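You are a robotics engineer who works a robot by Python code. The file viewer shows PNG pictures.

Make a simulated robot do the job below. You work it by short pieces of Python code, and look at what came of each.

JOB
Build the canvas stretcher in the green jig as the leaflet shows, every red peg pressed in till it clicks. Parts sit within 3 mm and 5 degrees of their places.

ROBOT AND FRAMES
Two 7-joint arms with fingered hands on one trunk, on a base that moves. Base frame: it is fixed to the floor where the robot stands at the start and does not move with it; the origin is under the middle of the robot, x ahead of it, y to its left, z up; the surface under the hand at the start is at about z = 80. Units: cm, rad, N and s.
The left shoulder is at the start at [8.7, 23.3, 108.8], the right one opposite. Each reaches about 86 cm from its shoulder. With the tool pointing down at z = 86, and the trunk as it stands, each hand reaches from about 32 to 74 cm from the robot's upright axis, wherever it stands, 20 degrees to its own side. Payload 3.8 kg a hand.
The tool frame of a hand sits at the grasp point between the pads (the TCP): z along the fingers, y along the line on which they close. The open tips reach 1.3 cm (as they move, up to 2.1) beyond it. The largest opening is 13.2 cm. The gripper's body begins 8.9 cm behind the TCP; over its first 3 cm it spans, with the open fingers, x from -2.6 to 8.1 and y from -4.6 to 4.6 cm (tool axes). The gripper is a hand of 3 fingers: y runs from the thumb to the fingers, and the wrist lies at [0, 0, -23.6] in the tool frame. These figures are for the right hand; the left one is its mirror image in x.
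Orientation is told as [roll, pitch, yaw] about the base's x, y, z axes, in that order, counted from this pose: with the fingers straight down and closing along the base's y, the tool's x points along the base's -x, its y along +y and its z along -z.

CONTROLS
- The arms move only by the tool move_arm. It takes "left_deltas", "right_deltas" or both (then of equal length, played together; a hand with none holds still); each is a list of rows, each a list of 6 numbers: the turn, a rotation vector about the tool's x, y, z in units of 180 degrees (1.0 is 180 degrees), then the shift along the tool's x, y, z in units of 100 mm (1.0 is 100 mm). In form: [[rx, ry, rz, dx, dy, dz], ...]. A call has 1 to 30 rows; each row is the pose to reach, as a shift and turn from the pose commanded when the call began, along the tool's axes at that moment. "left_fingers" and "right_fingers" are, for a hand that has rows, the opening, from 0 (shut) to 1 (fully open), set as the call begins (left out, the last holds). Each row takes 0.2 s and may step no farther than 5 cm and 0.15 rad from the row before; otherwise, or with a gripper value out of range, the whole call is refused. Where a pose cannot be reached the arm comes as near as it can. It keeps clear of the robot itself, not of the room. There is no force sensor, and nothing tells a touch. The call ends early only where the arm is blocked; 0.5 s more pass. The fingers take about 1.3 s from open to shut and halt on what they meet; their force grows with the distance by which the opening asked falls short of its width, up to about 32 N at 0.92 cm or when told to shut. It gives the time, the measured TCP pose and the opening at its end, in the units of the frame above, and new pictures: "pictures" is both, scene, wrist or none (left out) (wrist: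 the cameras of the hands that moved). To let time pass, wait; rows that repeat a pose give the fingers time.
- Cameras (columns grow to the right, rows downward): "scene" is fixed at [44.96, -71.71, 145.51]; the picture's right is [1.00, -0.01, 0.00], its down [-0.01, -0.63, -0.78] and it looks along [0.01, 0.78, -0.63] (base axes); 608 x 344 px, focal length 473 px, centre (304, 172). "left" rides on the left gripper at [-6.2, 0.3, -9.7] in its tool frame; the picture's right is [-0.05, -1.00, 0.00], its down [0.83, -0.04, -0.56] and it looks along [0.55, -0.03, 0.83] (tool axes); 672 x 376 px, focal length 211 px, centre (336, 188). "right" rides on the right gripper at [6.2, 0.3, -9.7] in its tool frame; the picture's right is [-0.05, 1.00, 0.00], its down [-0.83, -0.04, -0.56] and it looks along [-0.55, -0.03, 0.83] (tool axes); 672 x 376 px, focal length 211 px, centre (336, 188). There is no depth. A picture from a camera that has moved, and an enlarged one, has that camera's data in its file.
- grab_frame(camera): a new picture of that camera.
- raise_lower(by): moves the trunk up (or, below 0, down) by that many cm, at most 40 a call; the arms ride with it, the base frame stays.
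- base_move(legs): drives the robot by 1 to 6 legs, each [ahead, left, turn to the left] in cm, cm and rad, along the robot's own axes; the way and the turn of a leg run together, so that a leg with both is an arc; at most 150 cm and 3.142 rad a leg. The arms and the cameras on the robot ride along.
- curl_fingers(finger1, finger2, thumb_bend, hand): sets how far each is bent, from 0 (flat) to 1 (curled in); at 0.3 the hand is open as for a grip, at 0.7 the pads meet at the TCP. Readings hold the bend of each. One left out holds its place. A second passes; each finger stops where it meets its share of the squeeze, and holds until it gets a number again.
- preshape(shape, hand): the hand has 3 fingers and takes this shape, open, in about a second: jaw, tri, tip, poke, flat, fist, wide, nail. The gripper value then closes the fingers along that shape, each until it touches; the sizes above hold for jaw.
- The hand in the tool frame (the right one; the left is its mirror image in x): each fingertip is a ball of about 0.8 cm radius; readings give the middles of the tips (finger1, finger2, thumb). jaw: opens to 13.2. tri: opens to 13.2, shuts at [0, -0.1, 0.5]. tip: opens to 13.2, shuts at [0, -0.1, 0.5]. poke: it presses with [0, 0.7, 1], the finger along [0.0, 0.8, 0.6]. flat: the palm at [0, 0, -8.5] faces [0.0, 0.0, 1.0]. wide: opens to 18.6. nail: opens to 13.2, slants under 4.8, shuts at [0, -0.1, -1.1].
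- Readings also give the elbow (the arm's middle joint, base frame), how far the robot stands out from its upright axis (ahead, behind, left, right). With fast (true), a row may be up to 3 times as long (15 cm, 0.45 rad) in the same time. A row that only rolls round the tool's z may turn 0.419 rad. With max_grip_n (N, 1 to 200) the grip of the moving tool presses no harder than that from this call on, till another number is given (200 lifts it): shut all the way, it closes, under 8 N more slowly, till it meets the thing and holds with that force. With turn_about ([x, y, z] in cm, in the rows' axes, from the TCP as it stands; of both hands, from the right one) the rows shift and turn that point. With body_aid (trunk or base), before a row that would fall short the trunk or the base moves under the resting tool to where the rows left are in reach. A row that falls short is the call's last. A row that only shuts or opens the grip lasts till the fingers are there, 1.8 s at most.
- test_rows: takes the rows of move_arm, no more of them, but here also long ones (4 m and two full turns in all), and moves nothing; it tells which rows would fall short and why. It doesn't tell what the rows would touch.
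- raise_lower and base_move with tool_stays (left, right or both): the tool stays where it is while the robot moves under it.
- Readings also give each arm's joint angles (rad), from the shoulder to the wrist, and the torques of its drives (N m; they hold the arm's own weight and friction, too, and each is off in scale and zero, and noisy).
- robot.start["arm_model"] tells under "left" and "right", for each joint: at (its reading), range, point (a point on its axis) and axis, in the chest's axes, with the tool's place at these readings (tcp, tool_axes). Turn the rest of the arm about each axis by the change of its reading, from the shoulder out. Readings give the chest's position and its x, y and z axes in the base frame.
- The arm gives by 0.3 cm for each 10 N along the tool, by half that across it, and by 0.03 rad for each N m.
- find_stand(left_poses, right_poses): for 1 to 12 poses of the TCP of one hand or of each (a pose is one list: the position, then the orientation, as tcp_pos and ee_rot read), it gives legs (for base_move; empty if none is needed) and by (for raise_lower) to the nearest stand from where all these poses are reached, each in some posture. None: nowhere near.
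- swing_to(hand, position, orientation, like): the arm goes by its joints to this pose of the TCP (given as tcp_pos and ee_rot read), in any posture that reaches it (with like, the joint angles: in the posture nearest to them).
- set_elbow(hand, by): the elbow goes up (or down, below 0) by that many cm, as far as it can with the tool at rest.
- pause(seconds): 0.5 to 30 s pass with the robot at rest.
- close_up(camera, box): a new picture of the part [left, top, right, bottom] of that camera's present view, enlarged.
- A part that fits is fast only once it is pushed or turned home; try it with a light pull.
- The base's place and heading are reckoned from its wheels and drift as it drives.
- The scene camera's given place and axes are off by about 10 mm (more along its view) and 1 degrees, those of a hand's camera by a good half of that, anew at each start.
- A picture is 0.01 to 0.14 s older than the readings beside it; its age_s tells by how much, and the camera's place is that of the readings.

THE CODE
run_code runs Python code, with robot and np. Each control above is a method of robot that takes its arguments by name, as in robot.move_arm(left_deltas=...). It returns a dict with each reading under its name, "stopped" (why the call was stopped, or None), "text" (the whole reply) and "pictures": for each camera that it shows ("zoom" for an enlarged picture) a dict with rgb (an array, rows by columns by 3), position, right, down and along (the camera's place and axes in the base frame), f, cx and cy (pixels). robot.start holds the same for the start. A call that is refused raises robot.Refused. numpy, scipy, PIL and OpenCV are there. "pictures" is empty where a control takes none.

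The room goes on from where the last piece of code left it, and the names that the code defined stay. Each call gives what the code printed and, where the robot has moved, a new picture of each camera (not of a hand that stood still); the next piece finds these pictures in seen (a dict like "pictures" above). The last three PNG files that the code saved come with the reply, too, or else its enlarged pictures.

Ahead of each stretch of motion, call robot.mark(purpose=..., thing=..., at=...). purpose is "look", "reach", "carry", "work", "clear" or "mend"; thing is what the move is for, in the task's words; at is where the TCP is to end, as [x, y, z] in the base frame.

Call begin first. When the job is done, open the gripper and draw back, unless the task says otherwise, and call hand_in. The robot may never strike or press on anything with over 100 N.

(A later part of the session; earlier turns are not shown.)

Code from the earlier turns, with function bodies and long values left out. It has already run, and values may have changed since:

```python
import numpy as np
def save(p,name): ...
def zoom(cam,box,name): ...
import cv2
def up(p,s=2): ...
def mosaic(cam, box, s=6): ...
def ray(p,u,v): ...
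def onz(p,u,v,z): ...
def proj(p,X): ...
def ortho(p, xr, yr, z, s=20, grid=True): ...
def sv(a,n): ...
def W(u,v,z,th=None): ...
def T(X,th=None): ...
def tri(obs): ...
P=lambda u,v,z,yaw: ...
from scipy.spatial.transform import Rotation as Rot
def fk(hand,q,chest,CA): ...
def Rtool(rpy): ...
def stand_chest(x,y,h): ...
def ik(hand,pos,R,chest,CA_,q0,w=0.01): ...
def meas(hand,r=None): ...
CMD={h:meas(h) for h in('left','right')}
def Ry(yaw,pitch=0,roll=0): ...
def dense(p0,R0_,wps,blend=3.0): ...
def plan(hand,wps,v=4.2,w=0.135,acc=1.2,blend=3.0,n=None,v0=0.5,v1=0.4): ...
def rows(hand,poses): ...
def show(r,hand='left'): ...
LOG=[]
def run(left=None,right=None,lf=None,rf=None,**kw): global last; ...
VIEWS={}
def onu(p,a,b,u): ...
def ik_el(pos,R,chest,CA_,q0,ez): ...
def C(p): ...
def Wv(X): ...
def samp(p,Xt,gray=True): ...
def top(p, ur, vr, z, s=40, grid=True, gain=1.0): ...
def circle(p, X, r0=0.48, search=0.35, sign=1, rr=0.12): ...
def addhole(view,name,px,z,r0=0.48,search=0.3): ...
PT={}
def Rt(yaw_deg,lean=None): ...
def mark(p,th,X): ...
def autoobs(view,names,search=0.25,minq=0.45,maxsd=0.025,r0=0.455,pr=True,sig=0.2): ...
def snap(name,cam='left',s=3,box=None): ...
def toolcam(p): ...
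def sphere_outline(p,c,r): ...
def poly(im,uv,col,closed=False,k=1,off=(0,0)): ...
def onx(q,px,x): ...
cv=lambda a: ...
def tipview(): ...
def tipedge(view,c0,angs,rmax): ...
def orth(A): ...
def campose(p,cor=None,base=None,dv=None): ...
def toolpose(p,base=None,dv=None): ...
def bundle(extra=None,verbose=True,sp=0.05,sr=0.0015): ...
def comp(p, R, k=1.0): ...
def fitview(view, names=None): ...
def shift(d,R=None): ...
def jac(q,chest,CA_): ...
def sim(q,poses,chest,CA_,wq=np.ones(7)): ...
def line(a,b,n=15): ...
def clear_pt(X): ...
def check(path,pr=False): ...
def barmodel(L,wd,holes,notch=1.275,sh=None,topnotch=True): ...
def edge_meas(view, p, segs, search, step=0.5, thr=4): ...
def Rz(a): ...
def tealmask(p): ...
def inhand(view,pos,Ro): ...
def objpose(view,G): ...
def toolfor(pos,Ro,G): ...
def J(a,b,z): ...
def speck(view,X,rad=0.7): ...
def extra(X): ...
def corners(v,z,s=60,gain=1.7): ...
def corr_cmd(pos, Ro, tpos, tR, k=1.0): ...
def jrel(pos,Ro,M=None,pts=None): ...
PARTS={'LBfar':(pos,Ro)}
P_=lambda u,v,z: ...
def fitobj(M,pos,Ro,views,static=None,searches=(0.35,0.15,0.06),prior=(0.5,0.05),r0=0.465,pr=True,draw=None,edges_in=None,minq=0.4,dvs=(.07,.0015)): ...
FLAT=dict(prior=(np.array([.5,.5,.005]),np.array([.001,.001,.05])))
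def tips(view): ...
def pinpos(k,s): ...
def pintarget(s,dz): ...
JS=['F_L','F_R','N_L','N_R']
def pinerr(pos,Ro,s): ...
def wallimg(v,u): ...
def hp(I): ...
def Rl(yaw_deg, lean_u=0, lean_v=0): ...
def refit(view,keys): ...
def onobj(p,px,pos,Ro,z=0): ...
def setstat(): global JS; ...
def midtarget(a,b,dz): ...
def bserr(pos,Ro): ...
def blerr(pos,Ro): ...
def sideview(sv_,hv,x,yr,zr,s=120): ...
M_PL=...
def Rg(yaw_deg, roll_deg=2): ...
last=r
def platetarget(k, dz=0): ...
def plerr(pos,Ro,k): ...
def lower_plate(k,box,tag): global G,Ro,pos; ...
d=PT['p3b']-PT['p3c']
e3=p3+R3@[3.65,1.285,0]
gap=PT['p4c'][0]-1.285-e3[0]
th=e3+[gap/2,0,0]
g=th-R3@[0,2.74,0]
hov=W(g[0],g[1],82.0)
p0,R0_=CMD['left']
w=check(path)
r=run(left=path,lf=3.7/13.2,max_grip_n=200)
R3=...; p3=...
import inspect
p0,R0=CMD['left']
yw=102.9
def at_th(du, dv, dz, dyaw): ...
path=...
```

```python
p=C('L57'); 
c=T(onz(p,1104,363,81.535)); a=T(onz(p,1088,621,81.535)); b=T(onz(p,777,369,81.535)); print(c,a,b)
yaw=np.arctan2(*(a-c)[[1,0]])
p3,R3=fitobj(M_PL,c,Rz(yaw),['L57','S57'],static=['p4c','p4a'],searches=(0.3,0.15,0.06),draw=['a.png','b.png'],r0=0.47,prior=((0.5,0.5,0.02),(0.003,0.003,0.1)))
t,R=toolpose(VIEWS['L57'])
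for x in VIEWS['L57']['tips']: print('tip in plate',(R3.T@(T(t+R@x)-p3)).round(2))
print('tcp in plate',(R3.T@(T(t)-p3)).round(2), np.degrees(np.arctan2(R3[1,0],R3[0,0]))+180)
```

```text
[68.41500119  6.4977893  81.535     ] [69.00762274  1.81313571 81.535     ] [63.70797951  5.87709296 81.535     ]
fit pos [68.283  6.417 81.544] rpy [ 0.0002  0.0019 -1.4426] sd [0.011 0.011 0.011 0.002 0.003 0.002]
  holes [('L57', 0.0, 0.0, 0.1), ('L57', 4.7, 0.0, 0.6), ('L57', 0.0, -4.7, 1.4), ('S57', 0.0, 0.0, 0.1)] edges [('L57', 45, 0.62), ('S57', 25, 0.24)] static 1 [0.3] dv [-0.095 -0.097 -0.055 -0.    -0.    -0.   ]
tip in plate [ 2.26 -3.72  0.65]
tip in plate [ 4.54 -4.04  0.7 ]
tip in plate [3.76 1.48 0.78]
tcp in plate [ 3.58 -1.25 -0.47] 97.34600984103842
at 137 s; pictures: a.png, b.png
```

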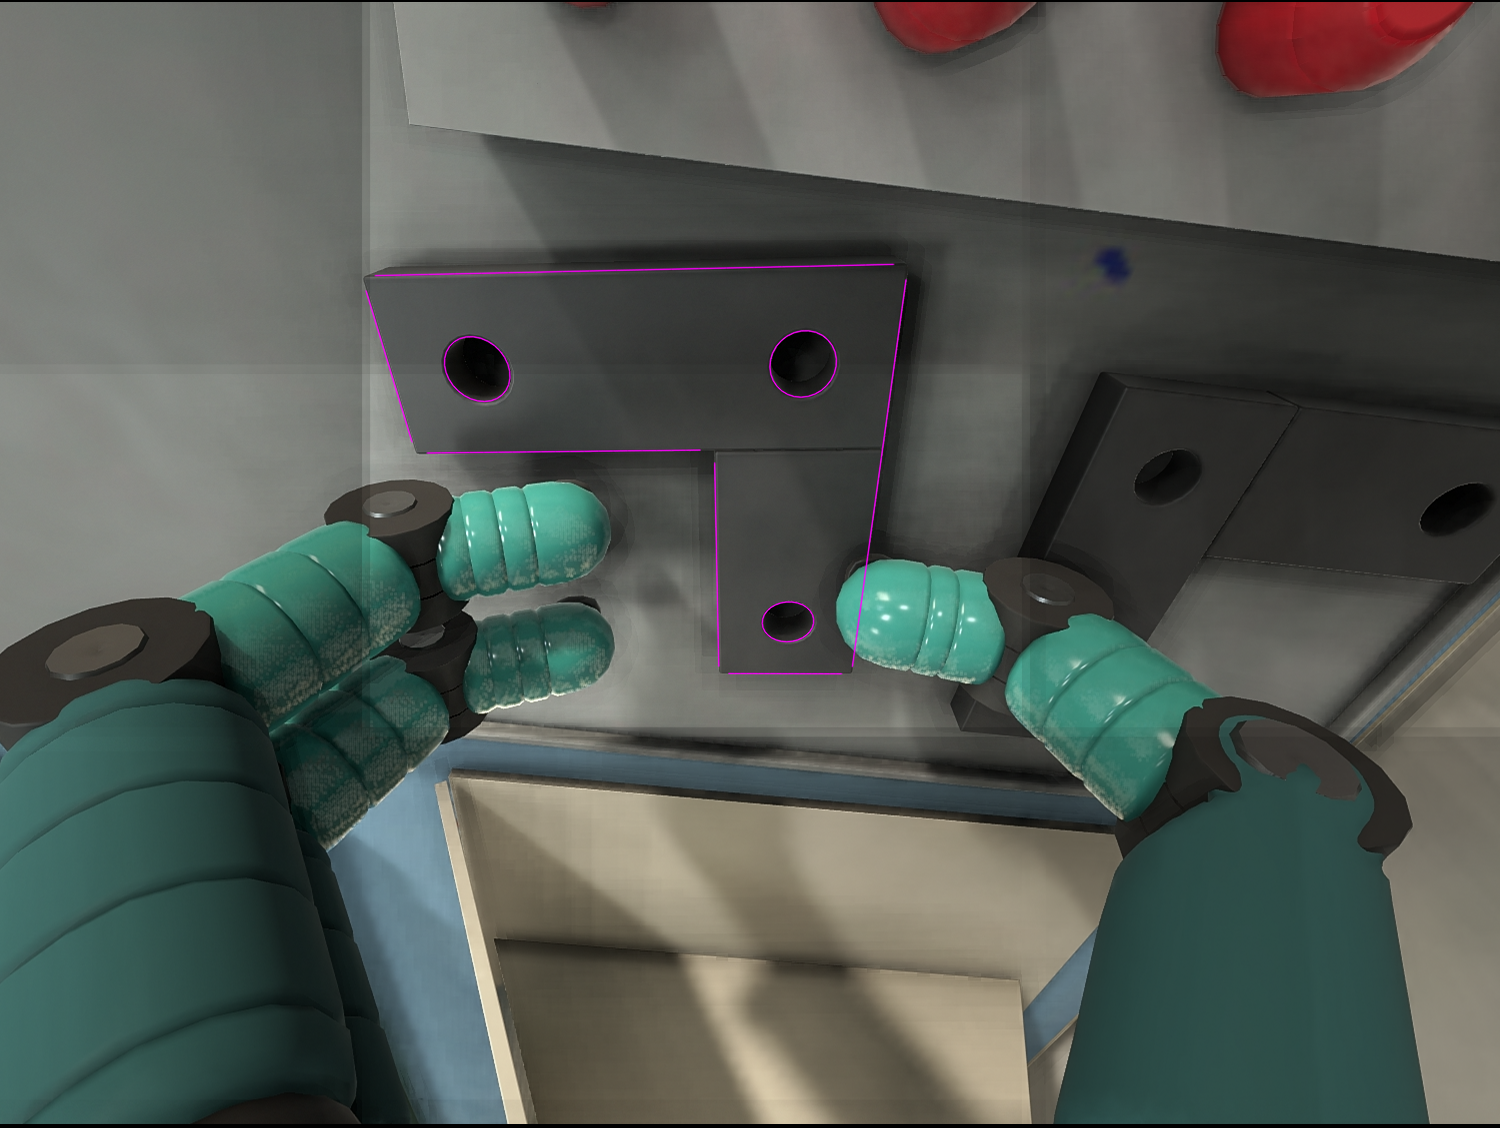

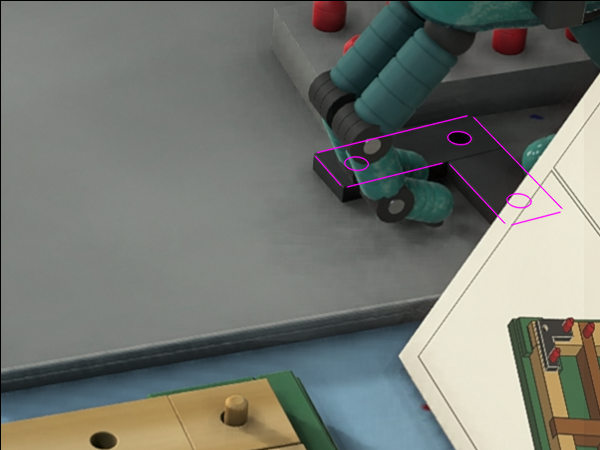

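```python
yw=97.3; Rr=Rg(yw,2)
def PP(x,y,z): q=p3+R3@[x,y,0]; return Wv(np.array([q[0],q[1],z]))
path=[(PP(3.58,-1.25,81.35),Rg(94,2)),(PP(3.64,-0.7,81.35),Rg(96.5,2)),(PP(3.68,-0.42,81.0),Rr),(PP(3.68,-0.42,80.5),Rr),(PP(3.68,-0.42,80.24),Rr)]
mark('reach','corner plate',path[-1][0])
run(left=path)
snap('L58'); snap('S58','scene',6,[300,110,400,185])
p3,R3=fitobj(M_PL,p3,R3,['L58','S58'],static=['p4c','p4a'],searches=(0.3,0.15,0.06),draw=['a.png','b.png'],r0=0.47,prior=((0.5,0.5,0.02),(0.003,0.003,0.1)))
t,R=toolpose(VIEWS['L58'])
for x in VIEWS['L58']['tips']: print('tip in plate',(R3.T@(T(t+R@x)-p3)).round(2))
print('tcp in plate',(R3.T@(T(t)-p3)).round(2), np.degrees(np.arctan2(R3[1,0],R3[0,0]))+180)
```

```text
left t 138.5 stopped None uvz [68.57  2.65 80.65] cmd [68.34  2.71 80.24] rpy [0.022, 0.0, 1.951] rot err [ 0.0048 -0.012   0.0028] open 3.73 elbow [ 51.4  26.5 107.6] q [1.536, 1.435, -1.094, 1.641, -1.527, 1.47, 1.173]
fit pos [68.307  6.431 81.539] rpy [ 0.001   0.0019 -1.4406] sd [0.009 0.01  0.011 0.002 0.002 0.002]
  holes [('L58', 0.0, 0.0, 0.5), ('L58', 4.7, 0.0, 0.4), ('L58', 0.0, -4.7, 1.1), ('S58', 0.0, 0.0, 0.7), ('S58', 0.0, -4.7, 0.7)] edges [('L58', 49, 0.68), ('S58', 23, 0.2)] static 1 [0.2] dv [-0.09  -0.051  0.035 -0.     0.    -0.   ]
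tip in plate [ 2.67 -2.9   0.26]
tip in plate [ 4.96 -3.06  0.32]
tip in plate [3.78 2.39 0.42]
tcp in plate [ 3.8  -0.34 -0.85] 97.4573422898972
at 139 s; pictures: scene, left, a.png, b.png
```

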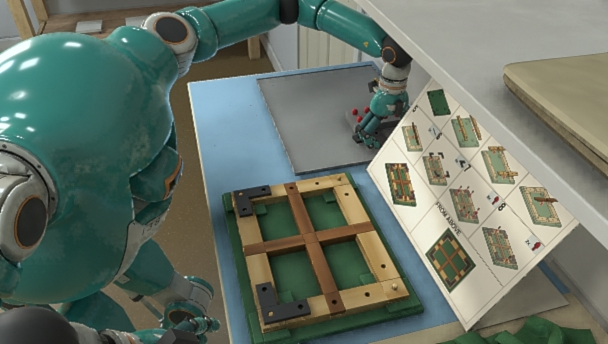

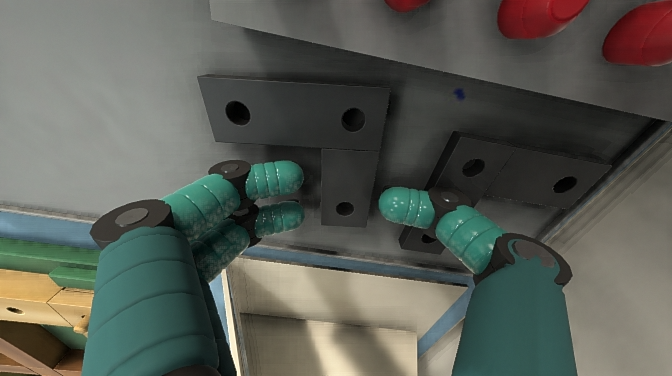

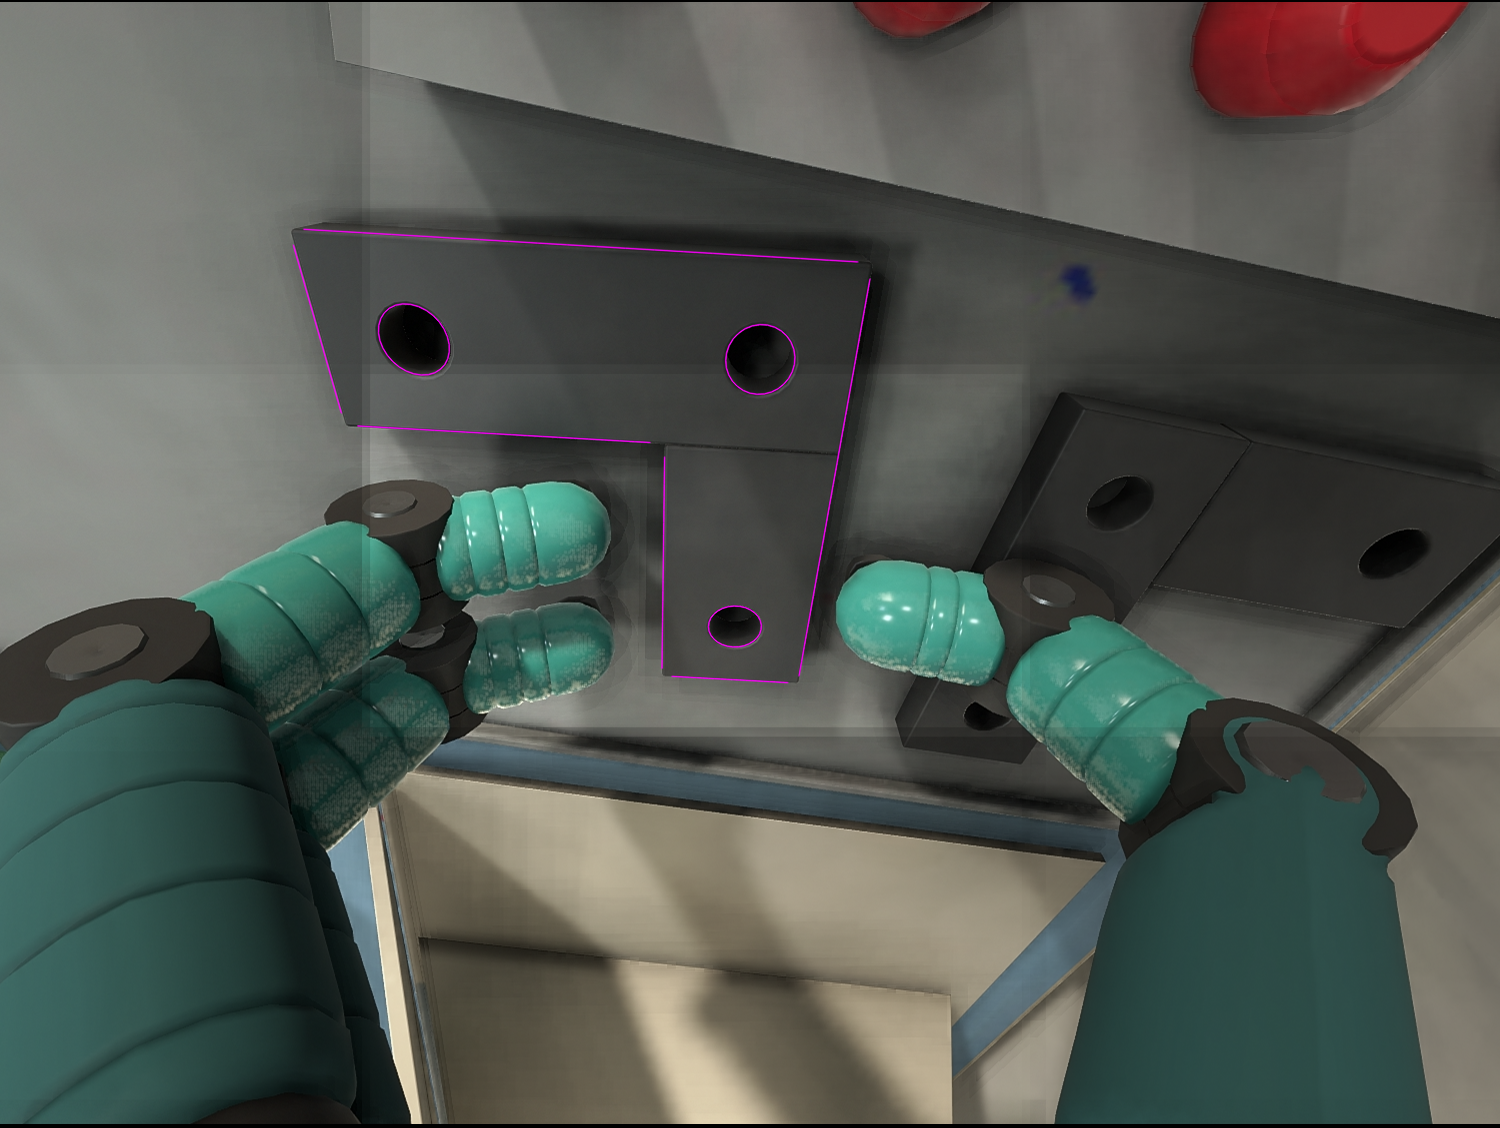

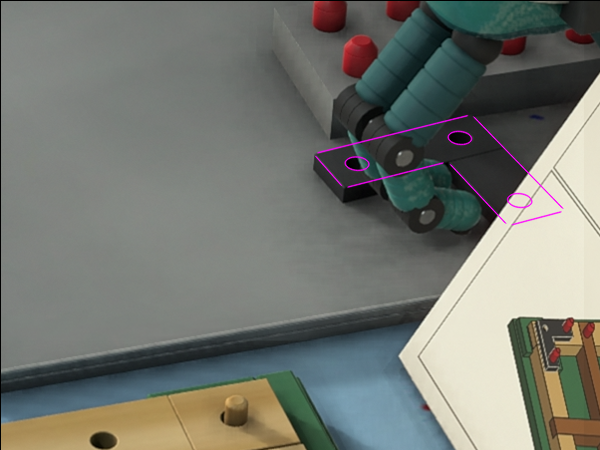

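```python
path=[(PP(3.68,-0.45,80.82),Rg(97.3,2)),(PP(3.66,-1.0,80.8),Rg(95.5,2)),(PP(3.62,-1.6,80.78),Rg(93,2)),(PP(3.58,-1.95,80.6),Rg(91,2)),(PP(3.58,-1.95,80.24),Rg(90.5,2))]
mark('reach','corner plate',path[-1][0])
run(left=path)
snap('L59'); snap('S59','scene',6,[300,110,400,185])
sv(np.ascontiguousarray(VIEWS['L59']['rgb'][:,100:1900]),'a.png'); save(VIEWS['S59'],'b.png'); tips('L59')
```

```text
left t 140.0 stopped None uvz [66.94  2.64 80.64] cmd [66.84  2.63 80.24] rpy [0.021, -0.004, 1.832] rot err [ 0.0074 -0.0124  0.0024] open 3.73 elbow [ 51.1  27.5 107.7] q [1.522, 1.459, -1.087, 1.714, -1.529, 1.464, 1.105]
tool [66.94  2.64 80.64] tips [[64.36, 3.74, 81.75], [64.23, 1.44, 81.79], [69.78, 2.61, 81.72]]
at 140 s; pictures: scene, left, a.png, b.png
```

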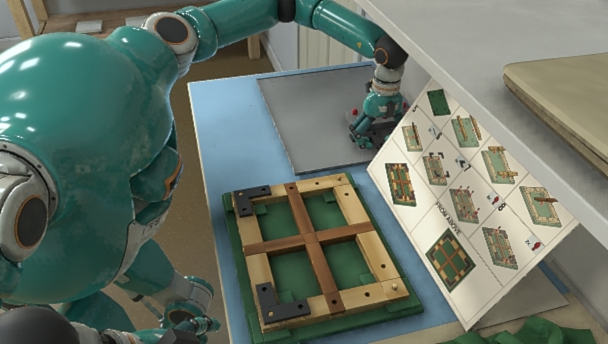

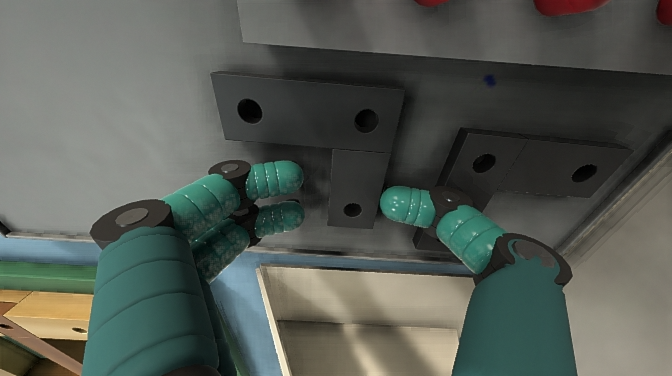

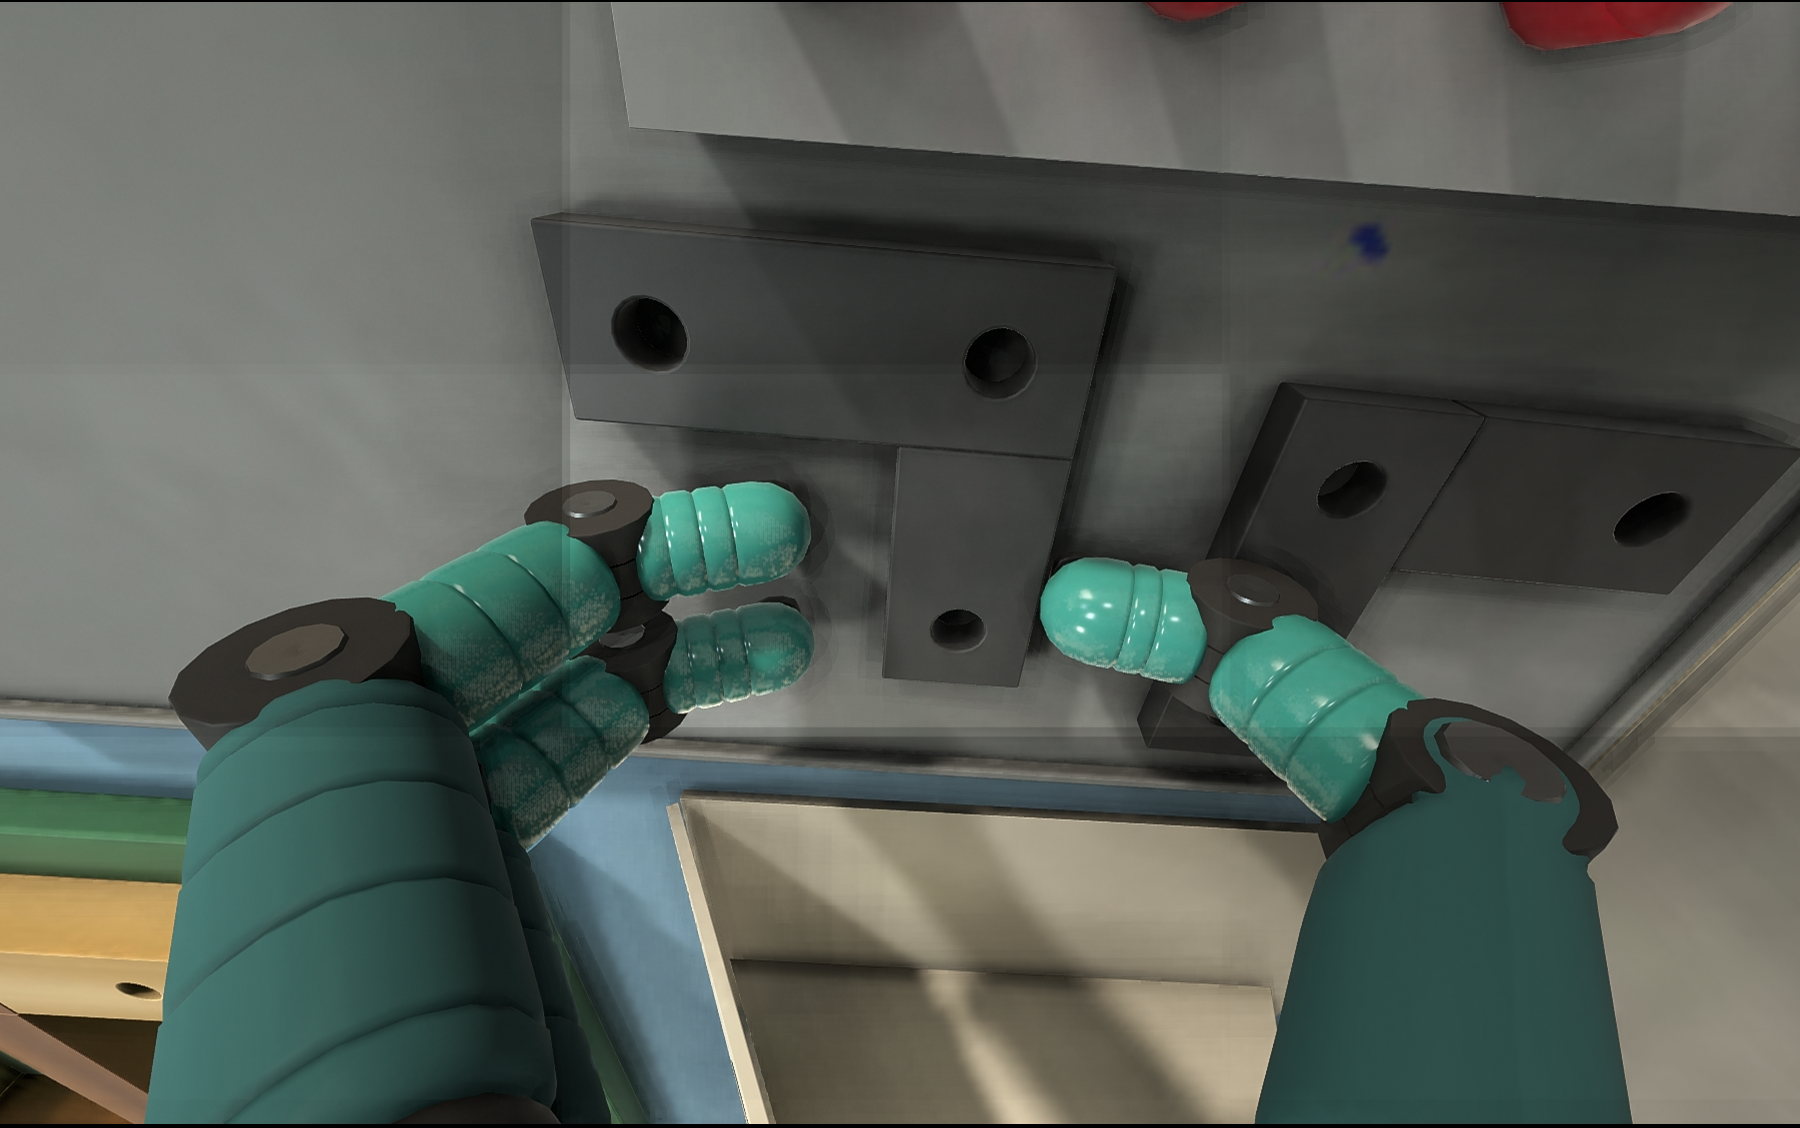

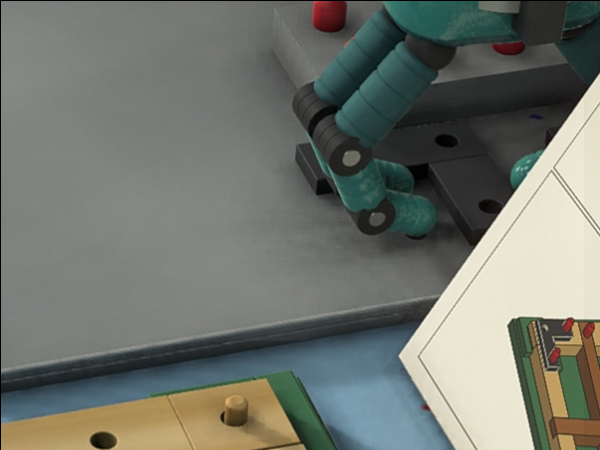

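```python
for h,c,r in LOG[-32:]:
    pm,Rm=meas(h,r); print(round(r['time'],1) if 'time' in r else '',T(c[0]).round(2),T(pm).round(2),'rot',Rot.from_matrix(c[1].T@Rm).as_rotvec().round(3),r.get('left_opening'),np.round([r[k] for k in r if 'tip' in k and 'left' in k][0],2).tolist() if any('tip' in k and 'left' in k for k in r) else '')
print(last.keys())
p=C('L59'); 
c=T(onz(p,1100,362,81.535)); a=T(onz(p,1058,629,81.535))
p3,R3=fitobj(M_PL,c,Rz(np.arctan2(*(a-c)[[1,0]])),['L59','S59'],static=['p4c','p4a'],searches=(0.3,0.15,0.06),draw=[None,None],r0=0.47,prior=((0.5,0.5,0.02),(0.003,0.003,0.1)))
t,R=toolpose(VIEWS['L59'])
for x in VIEWS['L59']['tips']: print('tip in plate',(R3.T@(T(t+R@x)-p3)).round(2))
print('tcp in plate',(R3.T@(T(t)-p3)).round(2), np.degrees(np.arctan2(R3[1,0],R3[0,0]))+180)
```

```text
84.6 [50.3  28.77 82.32] [50.31 28.84 82.27] rot [ 0.    -0.002  0.006] 2.05 [[-1.14, 1.8, 0.48], [1.2, 1.79, 0.49], [-0.04, -1.75, 0.25]]
88.5 [ 42.72 -20.51  85.12] [ 42.81 -20.43  84.86] rot [ 0.002 -0.    -0.002] 2.01 [[-1.14, 1.8, 0.48], [1.2, 1.79, 0.49], [-0.04, -1.75, 0.25]]
89.4 [ 42.72 -20.5   84.27] [ 42.7  -20.56  84.15] rot [ 0.002  0.001 -0.001] 2.01 [[-1.14, 1.8, 0.48], [1.2, 1.79, 0.49], [-0.04, -1.75, 0.25]]
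90.5 [ 42.75 -20.37  83.97] [ 42.78 -20.4   83.92] rot [ 0.002  0.001 -0.001] 2.01 [[-1.14, 1.8, 0.48], [1.2, 1.79, 0.49], [-0.04, -1.75, 0.25]]
91.4 [ 42.67 -20.42  83.75] [ 42.78 -20.5   83.58] rot [ 0.002  0.003 -0.002] 2.01 [[-1.14, 1.8, 0.48], [1.3, 1.72, 0.5], [-0.04, -1.75, 0.25]]
91.9 [ 42.55 -20.46  83.77] [ 42.64 -20.56  83.66] rot [ 0.002  0.001 -0.005] 2.01 [[-1.17, 1.73, 0.52], [1.3, 1.72, 0.5], [-0.04, -1.75, 0.25]]
92.8 [ 42.63 -20.43  83.15] [ 42.66 -20.56  83.12] rot [-0.001 -0.003 -0.001] 2.01 [[-1.17, 1.73, 0.52], [1.3, 1.72, 0.5], [-0.04, -1.75, 0.25]]
97.5 [51.01  5.38 83.6 ] [51.01  5.36 83.53] rot [-0.005 -0.004  0.001] 3.56 [[-1.23, 2.47, 0.48], [1.13, 2.53, 0.55], [-0.03, -2.64, 0.45]]
98.6 [50.86  5.32 81.94] [50.82  5.15 82.07] rot [ 0.001 -0.004 -0.001] 3.56 [[-1.23, 2.47, 0.48], [1.13, 2.53, 0.55], [0.02, -2.47, 0.21]]
100.2 [50.86  5.32 81.94] [50.81  5.19 82.09] rot [ 0.001 -0.004 -0.001] 2.28 [[-1.17, 1.72, 0.55], [1.26, 1.82, 0.55], [-0.03, -2.13, 0.4]]
101.1 [50.86  5.32 83.14] [50.79  5.34 82.96] rot [-0.005 -0.004 -0.   ] 1.77 [[-1.24, 1.17, 0.34], [1.2, 1.5, 0.4], [0.05, -1.53, 0.23]]
102.5 [50.86  5.32 84.74] [50.92  5.33 84.6 ] rot [-0.005 -0.004 -0.   ] 3.9 [[-1.15, 2.7, 0.53], [1.16, 2.78, 0.56], [0.04, -2.94, 0.31]]
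106.3 [50.86  5.32 84.24] [50.85  5.26 84.11] rot [ 0.001 -0.005  0.003] 3.38 [[-1.2, 2.49, -1.0], [1.25, 2.6, -1.05], [0.05, -2.72, -1.21]]
107.6 [50.91  5.44 80.3 ] [51.1   5.34 80.43] rot [-0.001 -0.002  0.001] 3.42 [[-1.2, 2.49, -1.0], [1.25, 2.6, -1.05], [-0.02, -2.75, -1.2]]
109.1 [50.91  5.44 80.3 ] [50.95  5.44 80.33] rot [-0.001 -0.     0.001] 2.22 [[-1.26, 1.75, -1.03], [1.2, 1.75, -1.11], [-0.01, -2.18, -1.29]]
110.0 [50.91  5.44 79.98] [50.96  5.42 80.29] rot [ 0.001 -0.004  0.002] 2.28 [[-1.26, 1.75, -1.03], [1.2, 1.87, -1.09], [0.04, -2.04, -1.29]]
110.5 [50.91  5.44 79.98] [50.96  5.39 80.29] rot [ 0.001 -0.004  0.002] 2.25 [[-1.26, 1.75, -1.03], [1.23, 1.89, -1.13], [0.04, -2.04, -1.29]]
111.3 [50.91  5.44 81.28] [50.94  5.4  81.14] rot [-0.001 -0.002  0.002] 2.05 [[-1.13, 1.67, -1.14], [1.23, 1.89, -1.13], [0.06, -1.99, -1.18]]
117.2 [ 32.19 -35.68  84.43] [ 32.22 -35.71  84.3 ] rot [0.001 0.005 0.001] 1.84 [[-1.13, 1.67, -1.14], [1.21, 1.69, -0.97], [0.06, -1.99, -1.18]]
118.2 [ 32.06 -35.73  83.58] [ 32.08 -35.78  83.28] rot [ 0.003  0.005 -0.001] 1.9 [[-1.23, 1.84, -1.0], [1.21, 1.84, -0.98], [0.11, -1.99, -1.35]]
118.8 [ 32.15 -35.72  83.44] [ 32.22 -35.67  83.24] rot [ 0.005 -0.002 -0.001] 1.92 [[-1.23, 1.84, -1.0], [1.21, 1.84, -0.98], [0.11, -1.99, -1.35]]
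123.5 [57.    2.73 82.2 ] [56.95  2.71 82.16] rot [ 0.001 -0.     0.002] 3.7 [[-1.24, 2.67, -1.12], [1.15, 2.57, -1.02], [0.0, -2.74, -1.22]]
124.6 [57.04  2.88 80.2 ] [57.25  2.94 80.28] rot [ 0.006 -0.001  0.001] 3.72 [[-1.24, 2.67, -1.12], [1.19, 2.69, -1.13], [0.05, -2.8, -1.28]]
125.3 [57.04  2.88 80.2 ] [57.25  2.83 80.26] rot [0.009 0.002 0.002] 2.58 [[-1.19, 1.96, -1.09], [1.32, 1.88, -1.12], [0.0, -2.29, -1.2]]
126.2 [57.04  2.88 81.35] [57.1   2.86 81.21] rot [ 0.003 -0.     0.004] 2.04 [[-1.24, 1.62, -1.05], [1.17, 1.62, -1.07], [-0.01, -2.2, -1.19]]
129.6 [ 32.23 -12.49  84.72] [ 32.33 -12.51  84.49] rot [-0.004  0.002  0.005] 2.02 [[-1.24, 1.62, -1.05], [1.17, 1.62, -1.07], [-0.01, -2.2, -1.19]]
130.6 [ 32.09 -12.42  83.7 ] [ 32.23 -12.51  83.57] rot [-0.004  0.002  0.007] 2.02 [[-1.24, 1.62, -1.05], [1.17, 1.62, -1.07], [-0.01, -2.2, -1.19]]
131.3 [ 32.11 -12.43  83.3 ] [ 32.17 -12.5   83.21] rot [-0.    -0.003 -0.001] 2.02 [[-1.24, 1.62, -1.05], [1.17, 1.62, -1.07], [-0.01, -2.2, -1.19]]
135.6 [69.65  2.49 82.  ] [69.79  2.35 81.81] rot [-0.002 -0.003  0.002] 3.78 [[-1.13, 2.59, -1.05], [1.16, 2.75, -1.1], [-0.05, -2.77, -1.17]]
137.2 [67.38  2.82 80.75] [67.62  2.78 81.12] rot [ 0.007 -0.002 -0.004] 3.82 [[-1.13, 2.59, -1.05], [1.16, 2.75, -1.1], [-0.02, -2.7, -1.33]]
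138.5 [68.34  2.71 80.24] [68.57  2.65 80.65] rot [ 0.013  0.    -0.003] 3.73 [[-1.13, 2.59, -1.05], [1.16, 2.75, -1.1], [-0.02, -2.7, -1.33]]
140.0 [66.84  2.63 80.24] [66.94  2.64 80.64] rot [ 0.014 -0.004 -0.003] 3.73 [[-1.13, 2.59, -1.05], [1.16, 2.75, -1.1], [0.06, -2.81, -1.14]]
dict_keys(['stopped', 'text', 'time', 'left_tcp_pos', 'left_ee_rot', 'left_opening', 'left_shape', 'left_bend', 'left_fingertips', 'left_joint angles', 'left_joint torques', 'left_elbow', 'right_tcp_pos', 'right_ee_rot', 'right_opening', 'right_shape', 'right_bend', 'right_fingertips', 'right_joint angles', 'right_joint torques', 'right_elbow', "left joints allow a turn about the tool's z of", 'trunk travel left (down, up)', 'robot x, y, heading', 'stands out', 'chest position', 'chest axes', 'pictures'])
fit pos [67.71   6.394 81.529] rpy [ 0.0009  0.0016 -1.5852] sd [0.016 0.028 0.018 0.002 0.003 0.002]
  holes [('L59', 0.0, 0.0, 0.5), ('L59', 4.7, 0.0, 0.6), ('L59', 0.0, -4.7, 1.0), ('S59', 0.0, 0.0, 0.3)] edges [('L59', 48, 0.5), ('S59', 24, 0.32)] static 0 [] dv [-0.036 -0.063 -0.029 -0.     0.    -0.   ]
tip in plate [ 2.76 -3.36  0.2 ]
tip in plate [ 5.05 -3.46  0.25]
tip in plate [3.81 2.07 0.17]
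tcp in plate [ 3.82 -0.76 -0.91] 89.17412749933033
at 140 s; pictures: none, as the robot has not moved
```

```python
p=C('L59'); t,R=toolpose(VIEWS['L59'])
def ontool(p,u,v,xx):
    o,d=ray(p,u,v); o=R.T@(o-t); d=R.T@d; return o+d*(xx-o[0])/d[0]
for xx in(-0.8,-0.95,-1.1):
    k=ontool(p,1353,592,xx); print(xx,k.round(2),T(t+R@k).round(2),[np.linalg.norm(ontool(p,a,b,xx)-k).round(2) for a,b in[(1288,580),(1418,612),(1345,559)]])
c=T(onz(p,1452,489,81.535)); a=T(onz(p,1753,519,81.535)); print(c,a,PT['p4c'],PT['p4a'])
p4,R4=fitobj(M_PL,c,Rz(np.arctan2(*(a-c)[[1,0]])),['L59'],searches=(0.3,0.15,0.06),draw=['a.png'],r0=0.47,prior=((0.5,0.5,0.02),(0.003,0.003,0.1)),dvs=(0.001,0.0001))
sv(np.ascontiguousarray(cv2.resize(VIEWS['L59']['rgb'][450:850,1080:1680],None,fx=2.5,fy=2.5,interpolation=cv2.INTER_CUBIC)),'b.png')
```

```text
-0.8 [-0.8  -5.02 -1.78] [71.94  3.44 82.28] [np.float64(0.94), np.float64(0.89), np.float64(0.98)]
-0.95 [-0.95 -4.87 -1.99] [71.79  3.59 82.5 ] [np.float64(0.92), np.float64(0.86), np.float64(0.95)]
-1.1 [-1.1  -4.72 -2.2 ] [71.65  3.73 82.72] [np.float64(0.89), np.float64(0.84), np.float64(0.92)]
[73.22708262  4.90275416 81.535     ] [77.94431818  4.73626601 81.535     ] [74.19433165  5.33256061 81.5360277 ] [74.21308071  0.64062405 81.5339808 ]
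fit pos [73.29   4.929 81.545] rpy [ 0.0006 -0.0024 -0.0338] sd [0.013 0.009 0.015 0.002 0.002 0.002]
  holes [('L59', 0.0, 0.0, 0.7), ('L59', 4.7, 0.0, 1.0)] edges [('L59', 38, 0.34)] static 0 [] dv [-0. -0. -0. -0.  0. -0.]
at 140 s; pictures: a.png, b.png
```

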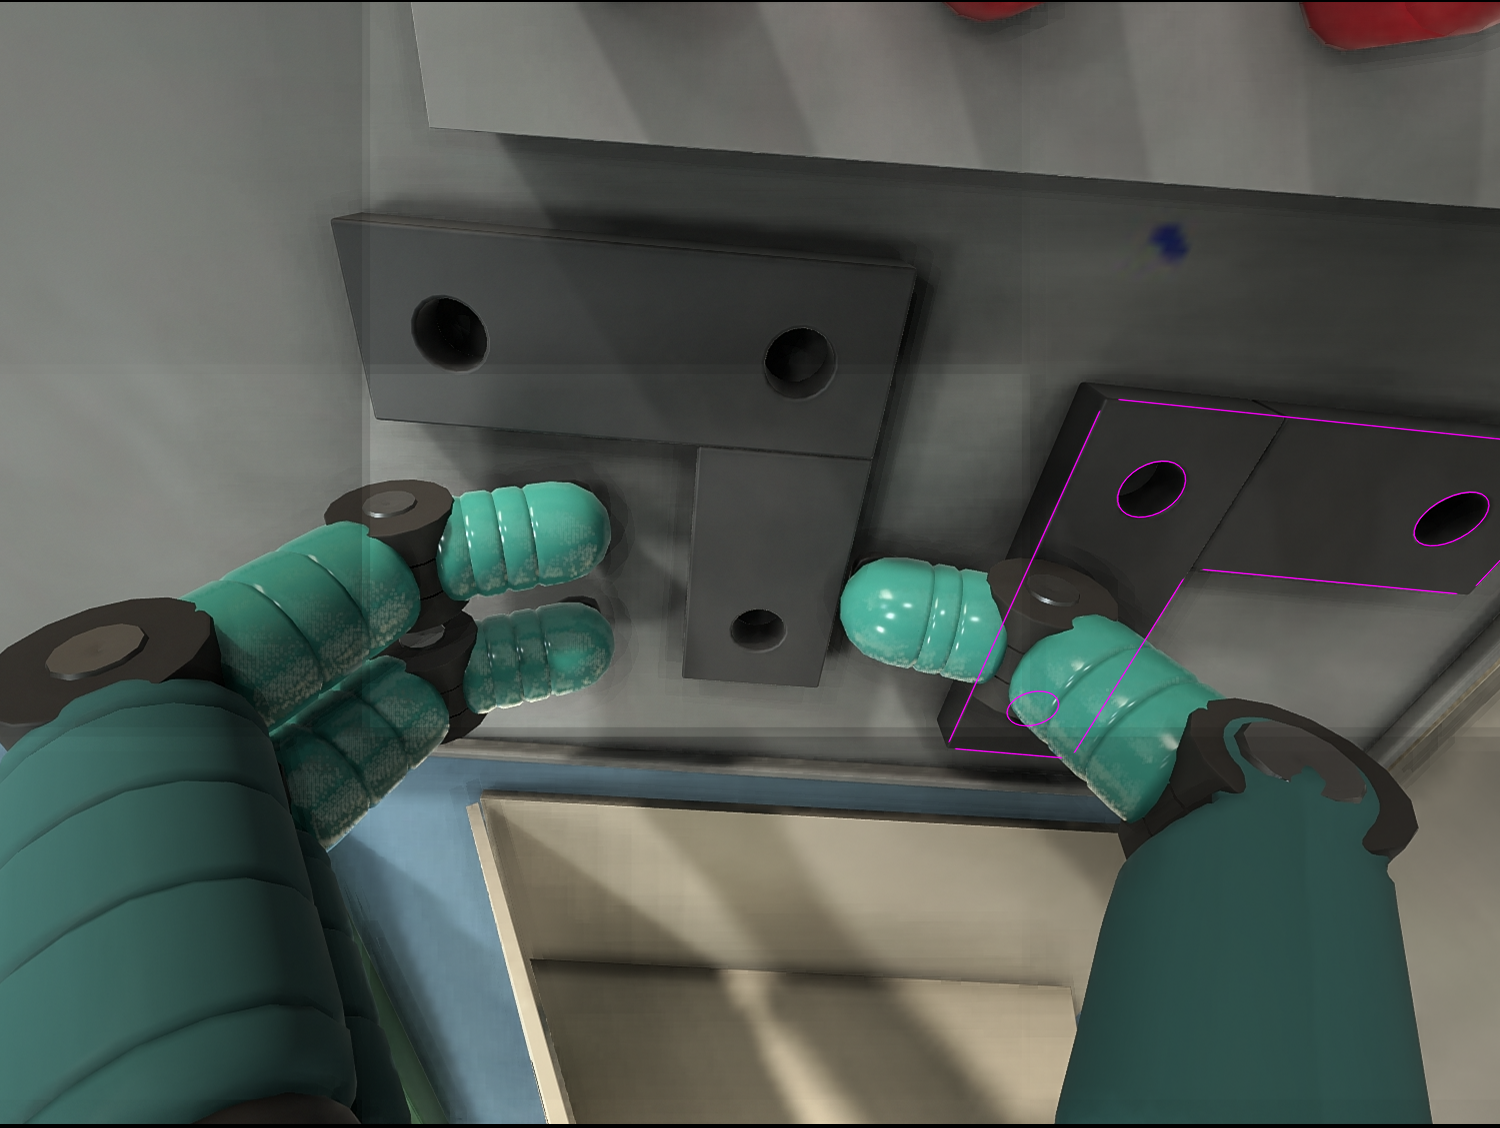

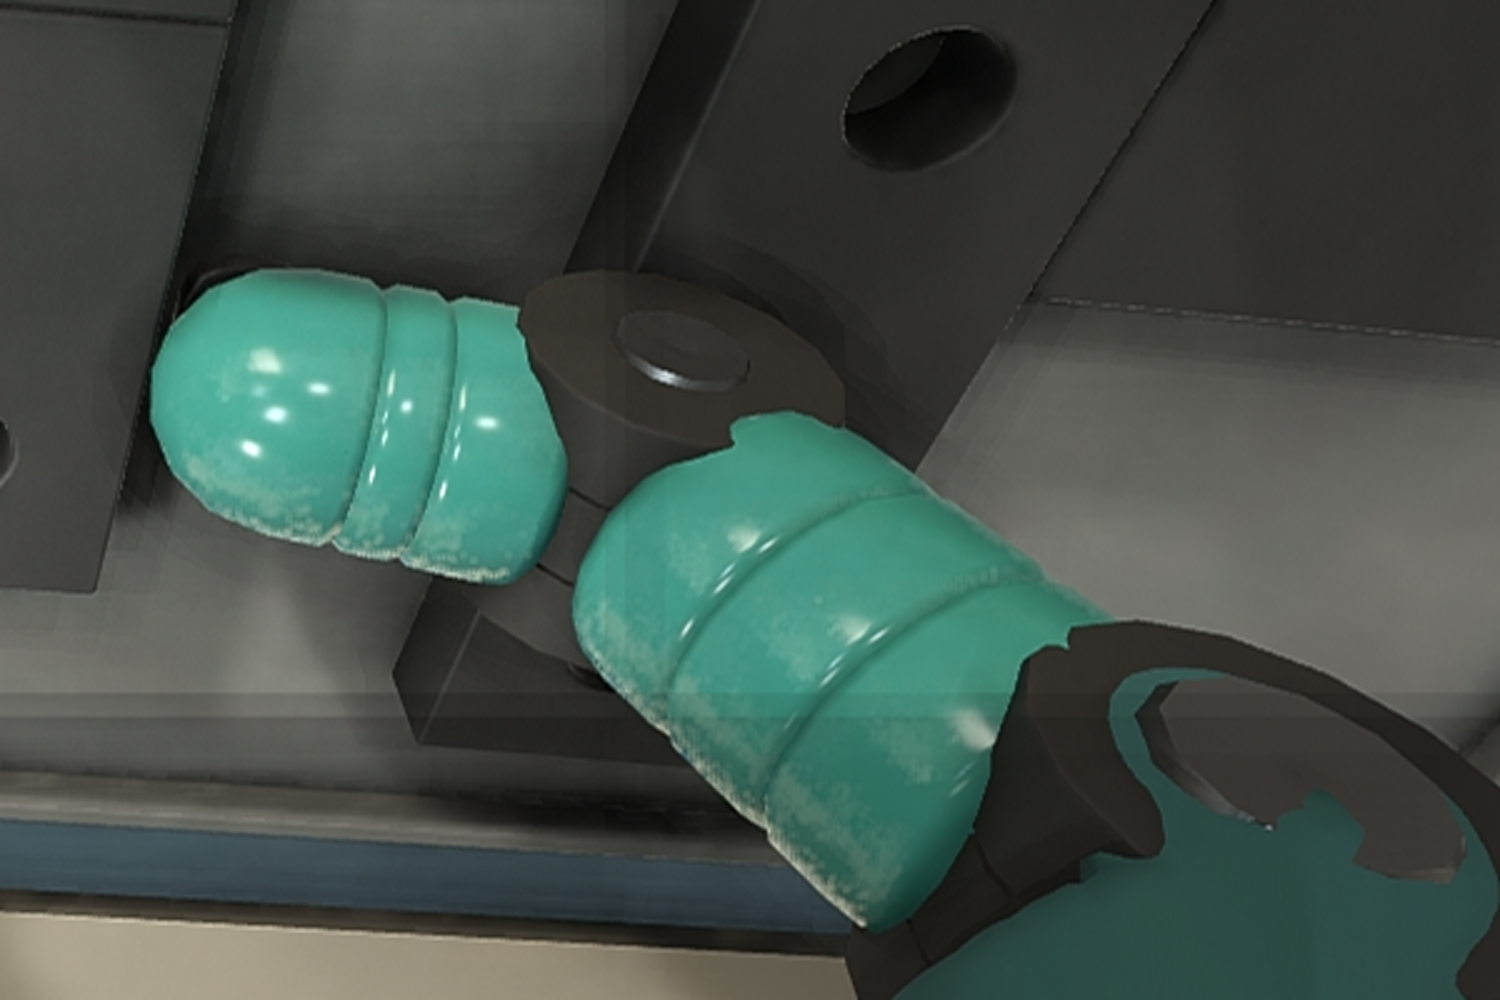

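```python
path=[(PP(3.75,-0.72,80.95),Rg(90.5,2)),(PP(3.72,-0.8,81.1),Rg(90.2,2)),(PP(3.66,-1.3,81.08),Rg(88,2)),(PP(3.58,-1.9,81.02),Rg(85,2)),(PP(3.55,-2.1,80.7),Rg(83,2)),(PP(3.55,-2.1,80.22),Rg(82,2))]
mark('mend','corner plate',path[-1][0])
run(left=path)
snap('L60'); snap('S60','scene',6,[300,110,400,185])
sv(np.ascontiguousarray(VIEWS['L60']['rgb'][:,100:1900]),'a.png'); save(VIEWS['S60'],'b.png'); tips('L60')
```

```text
left t 141.6 stopped None uvz [65.7   2.95 80.31] cmd [65.56  2.87 80.22] rpy [0.027, -0.006, 1.682] rot err [ 0.0068 -0.0072  0.0008] open 3.69 elbow [ 50.9  28.1 107.8] q [1.503, 1.48, -1.08, 1.768, -1.529, 1.459, 0.986]
tool [65.7   2.95 80.31] tips [[63.32, 4.41, 81.44], [62.85, 2.17, 81.48], [68.31, 2.57, 81.41]]
at 142 s; pictures: scene, left, a.png, b.png
```

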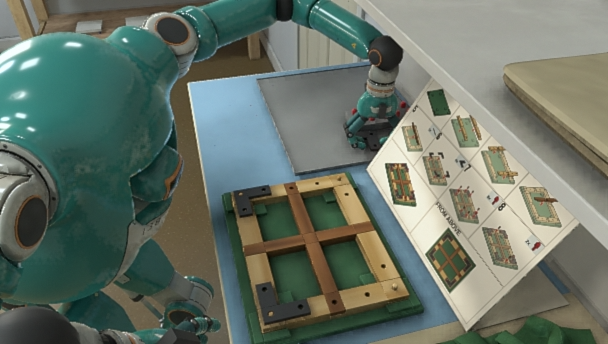

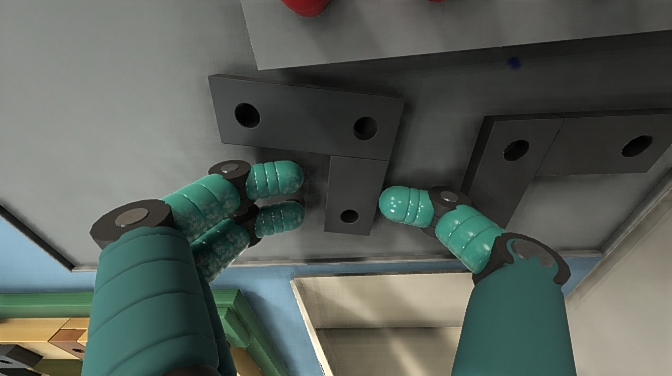

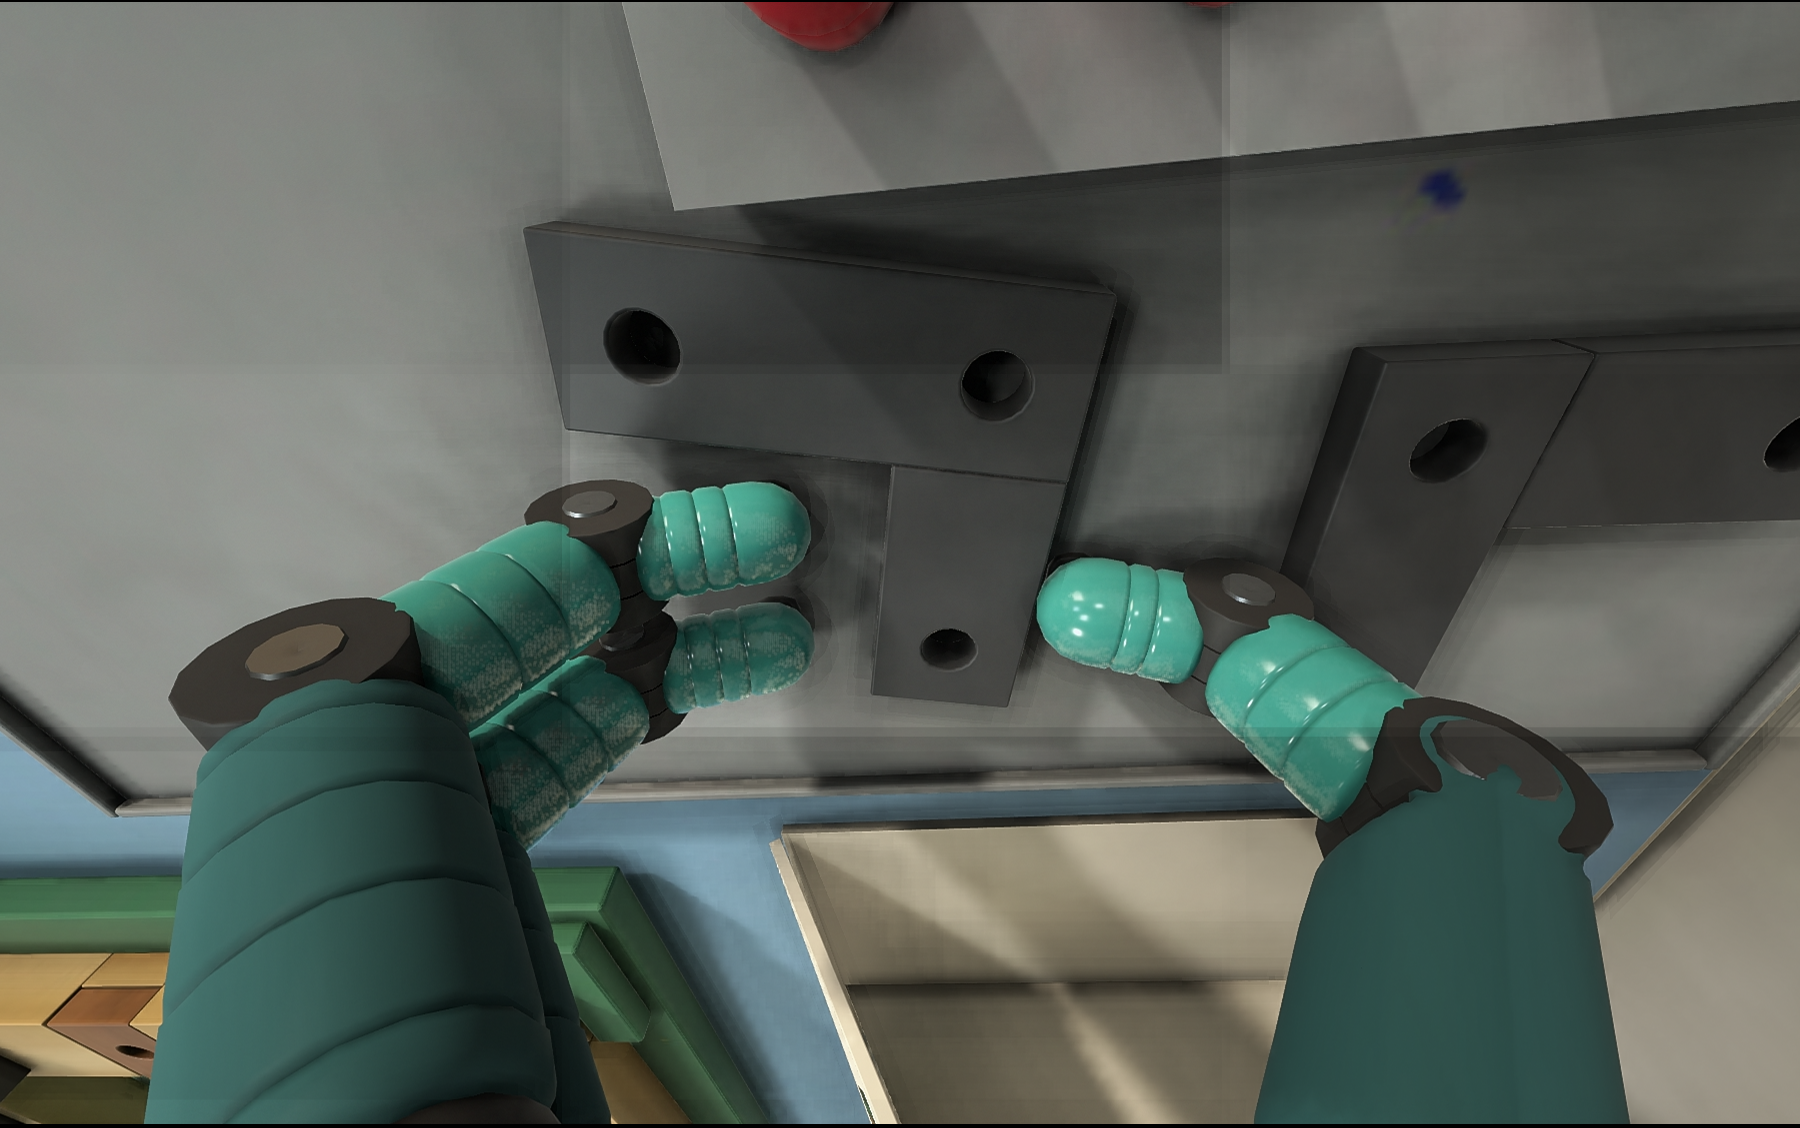

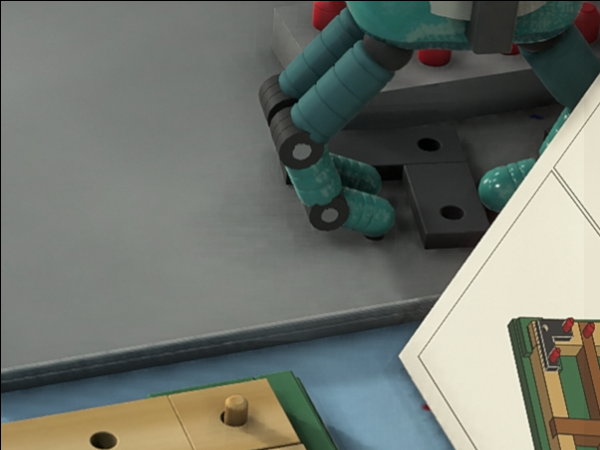

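```python
mark('reach','corner plate',CMD['left'][0])
run(left=[CMD['left']],lf=0,max_grip_n=6)
print(last['left_fingertips'])
if last['left_opening']>2.4:
    run(left=[CMD['left']]*2); print(last['left_fingertips'])
snap('L61'); sv(np.ascontiguousarray(VIEWS['L61']['rgb'][:,100:1900]),'a.png')
```

```text
left t 142.5 stopped None uvz [65.51  2.92 80.4 ] cmd [65.56  2.87 80.22] rpy [0.026, -0.005, 1.682] rot err [ 0.006  -0.0083  0.0008] open 2.37 elbow [ 50.9  28.1 107.7] q [1.501, 1.482, -1.08, 1.77, -1.531, 1.457, 0.988]
[[-1.19, 1.73, -0.96], [1.19, 1.85, -1.02], [-0.02, -2.31, -1.31]]
at 142 s; pictures: scene, left, a.png
```

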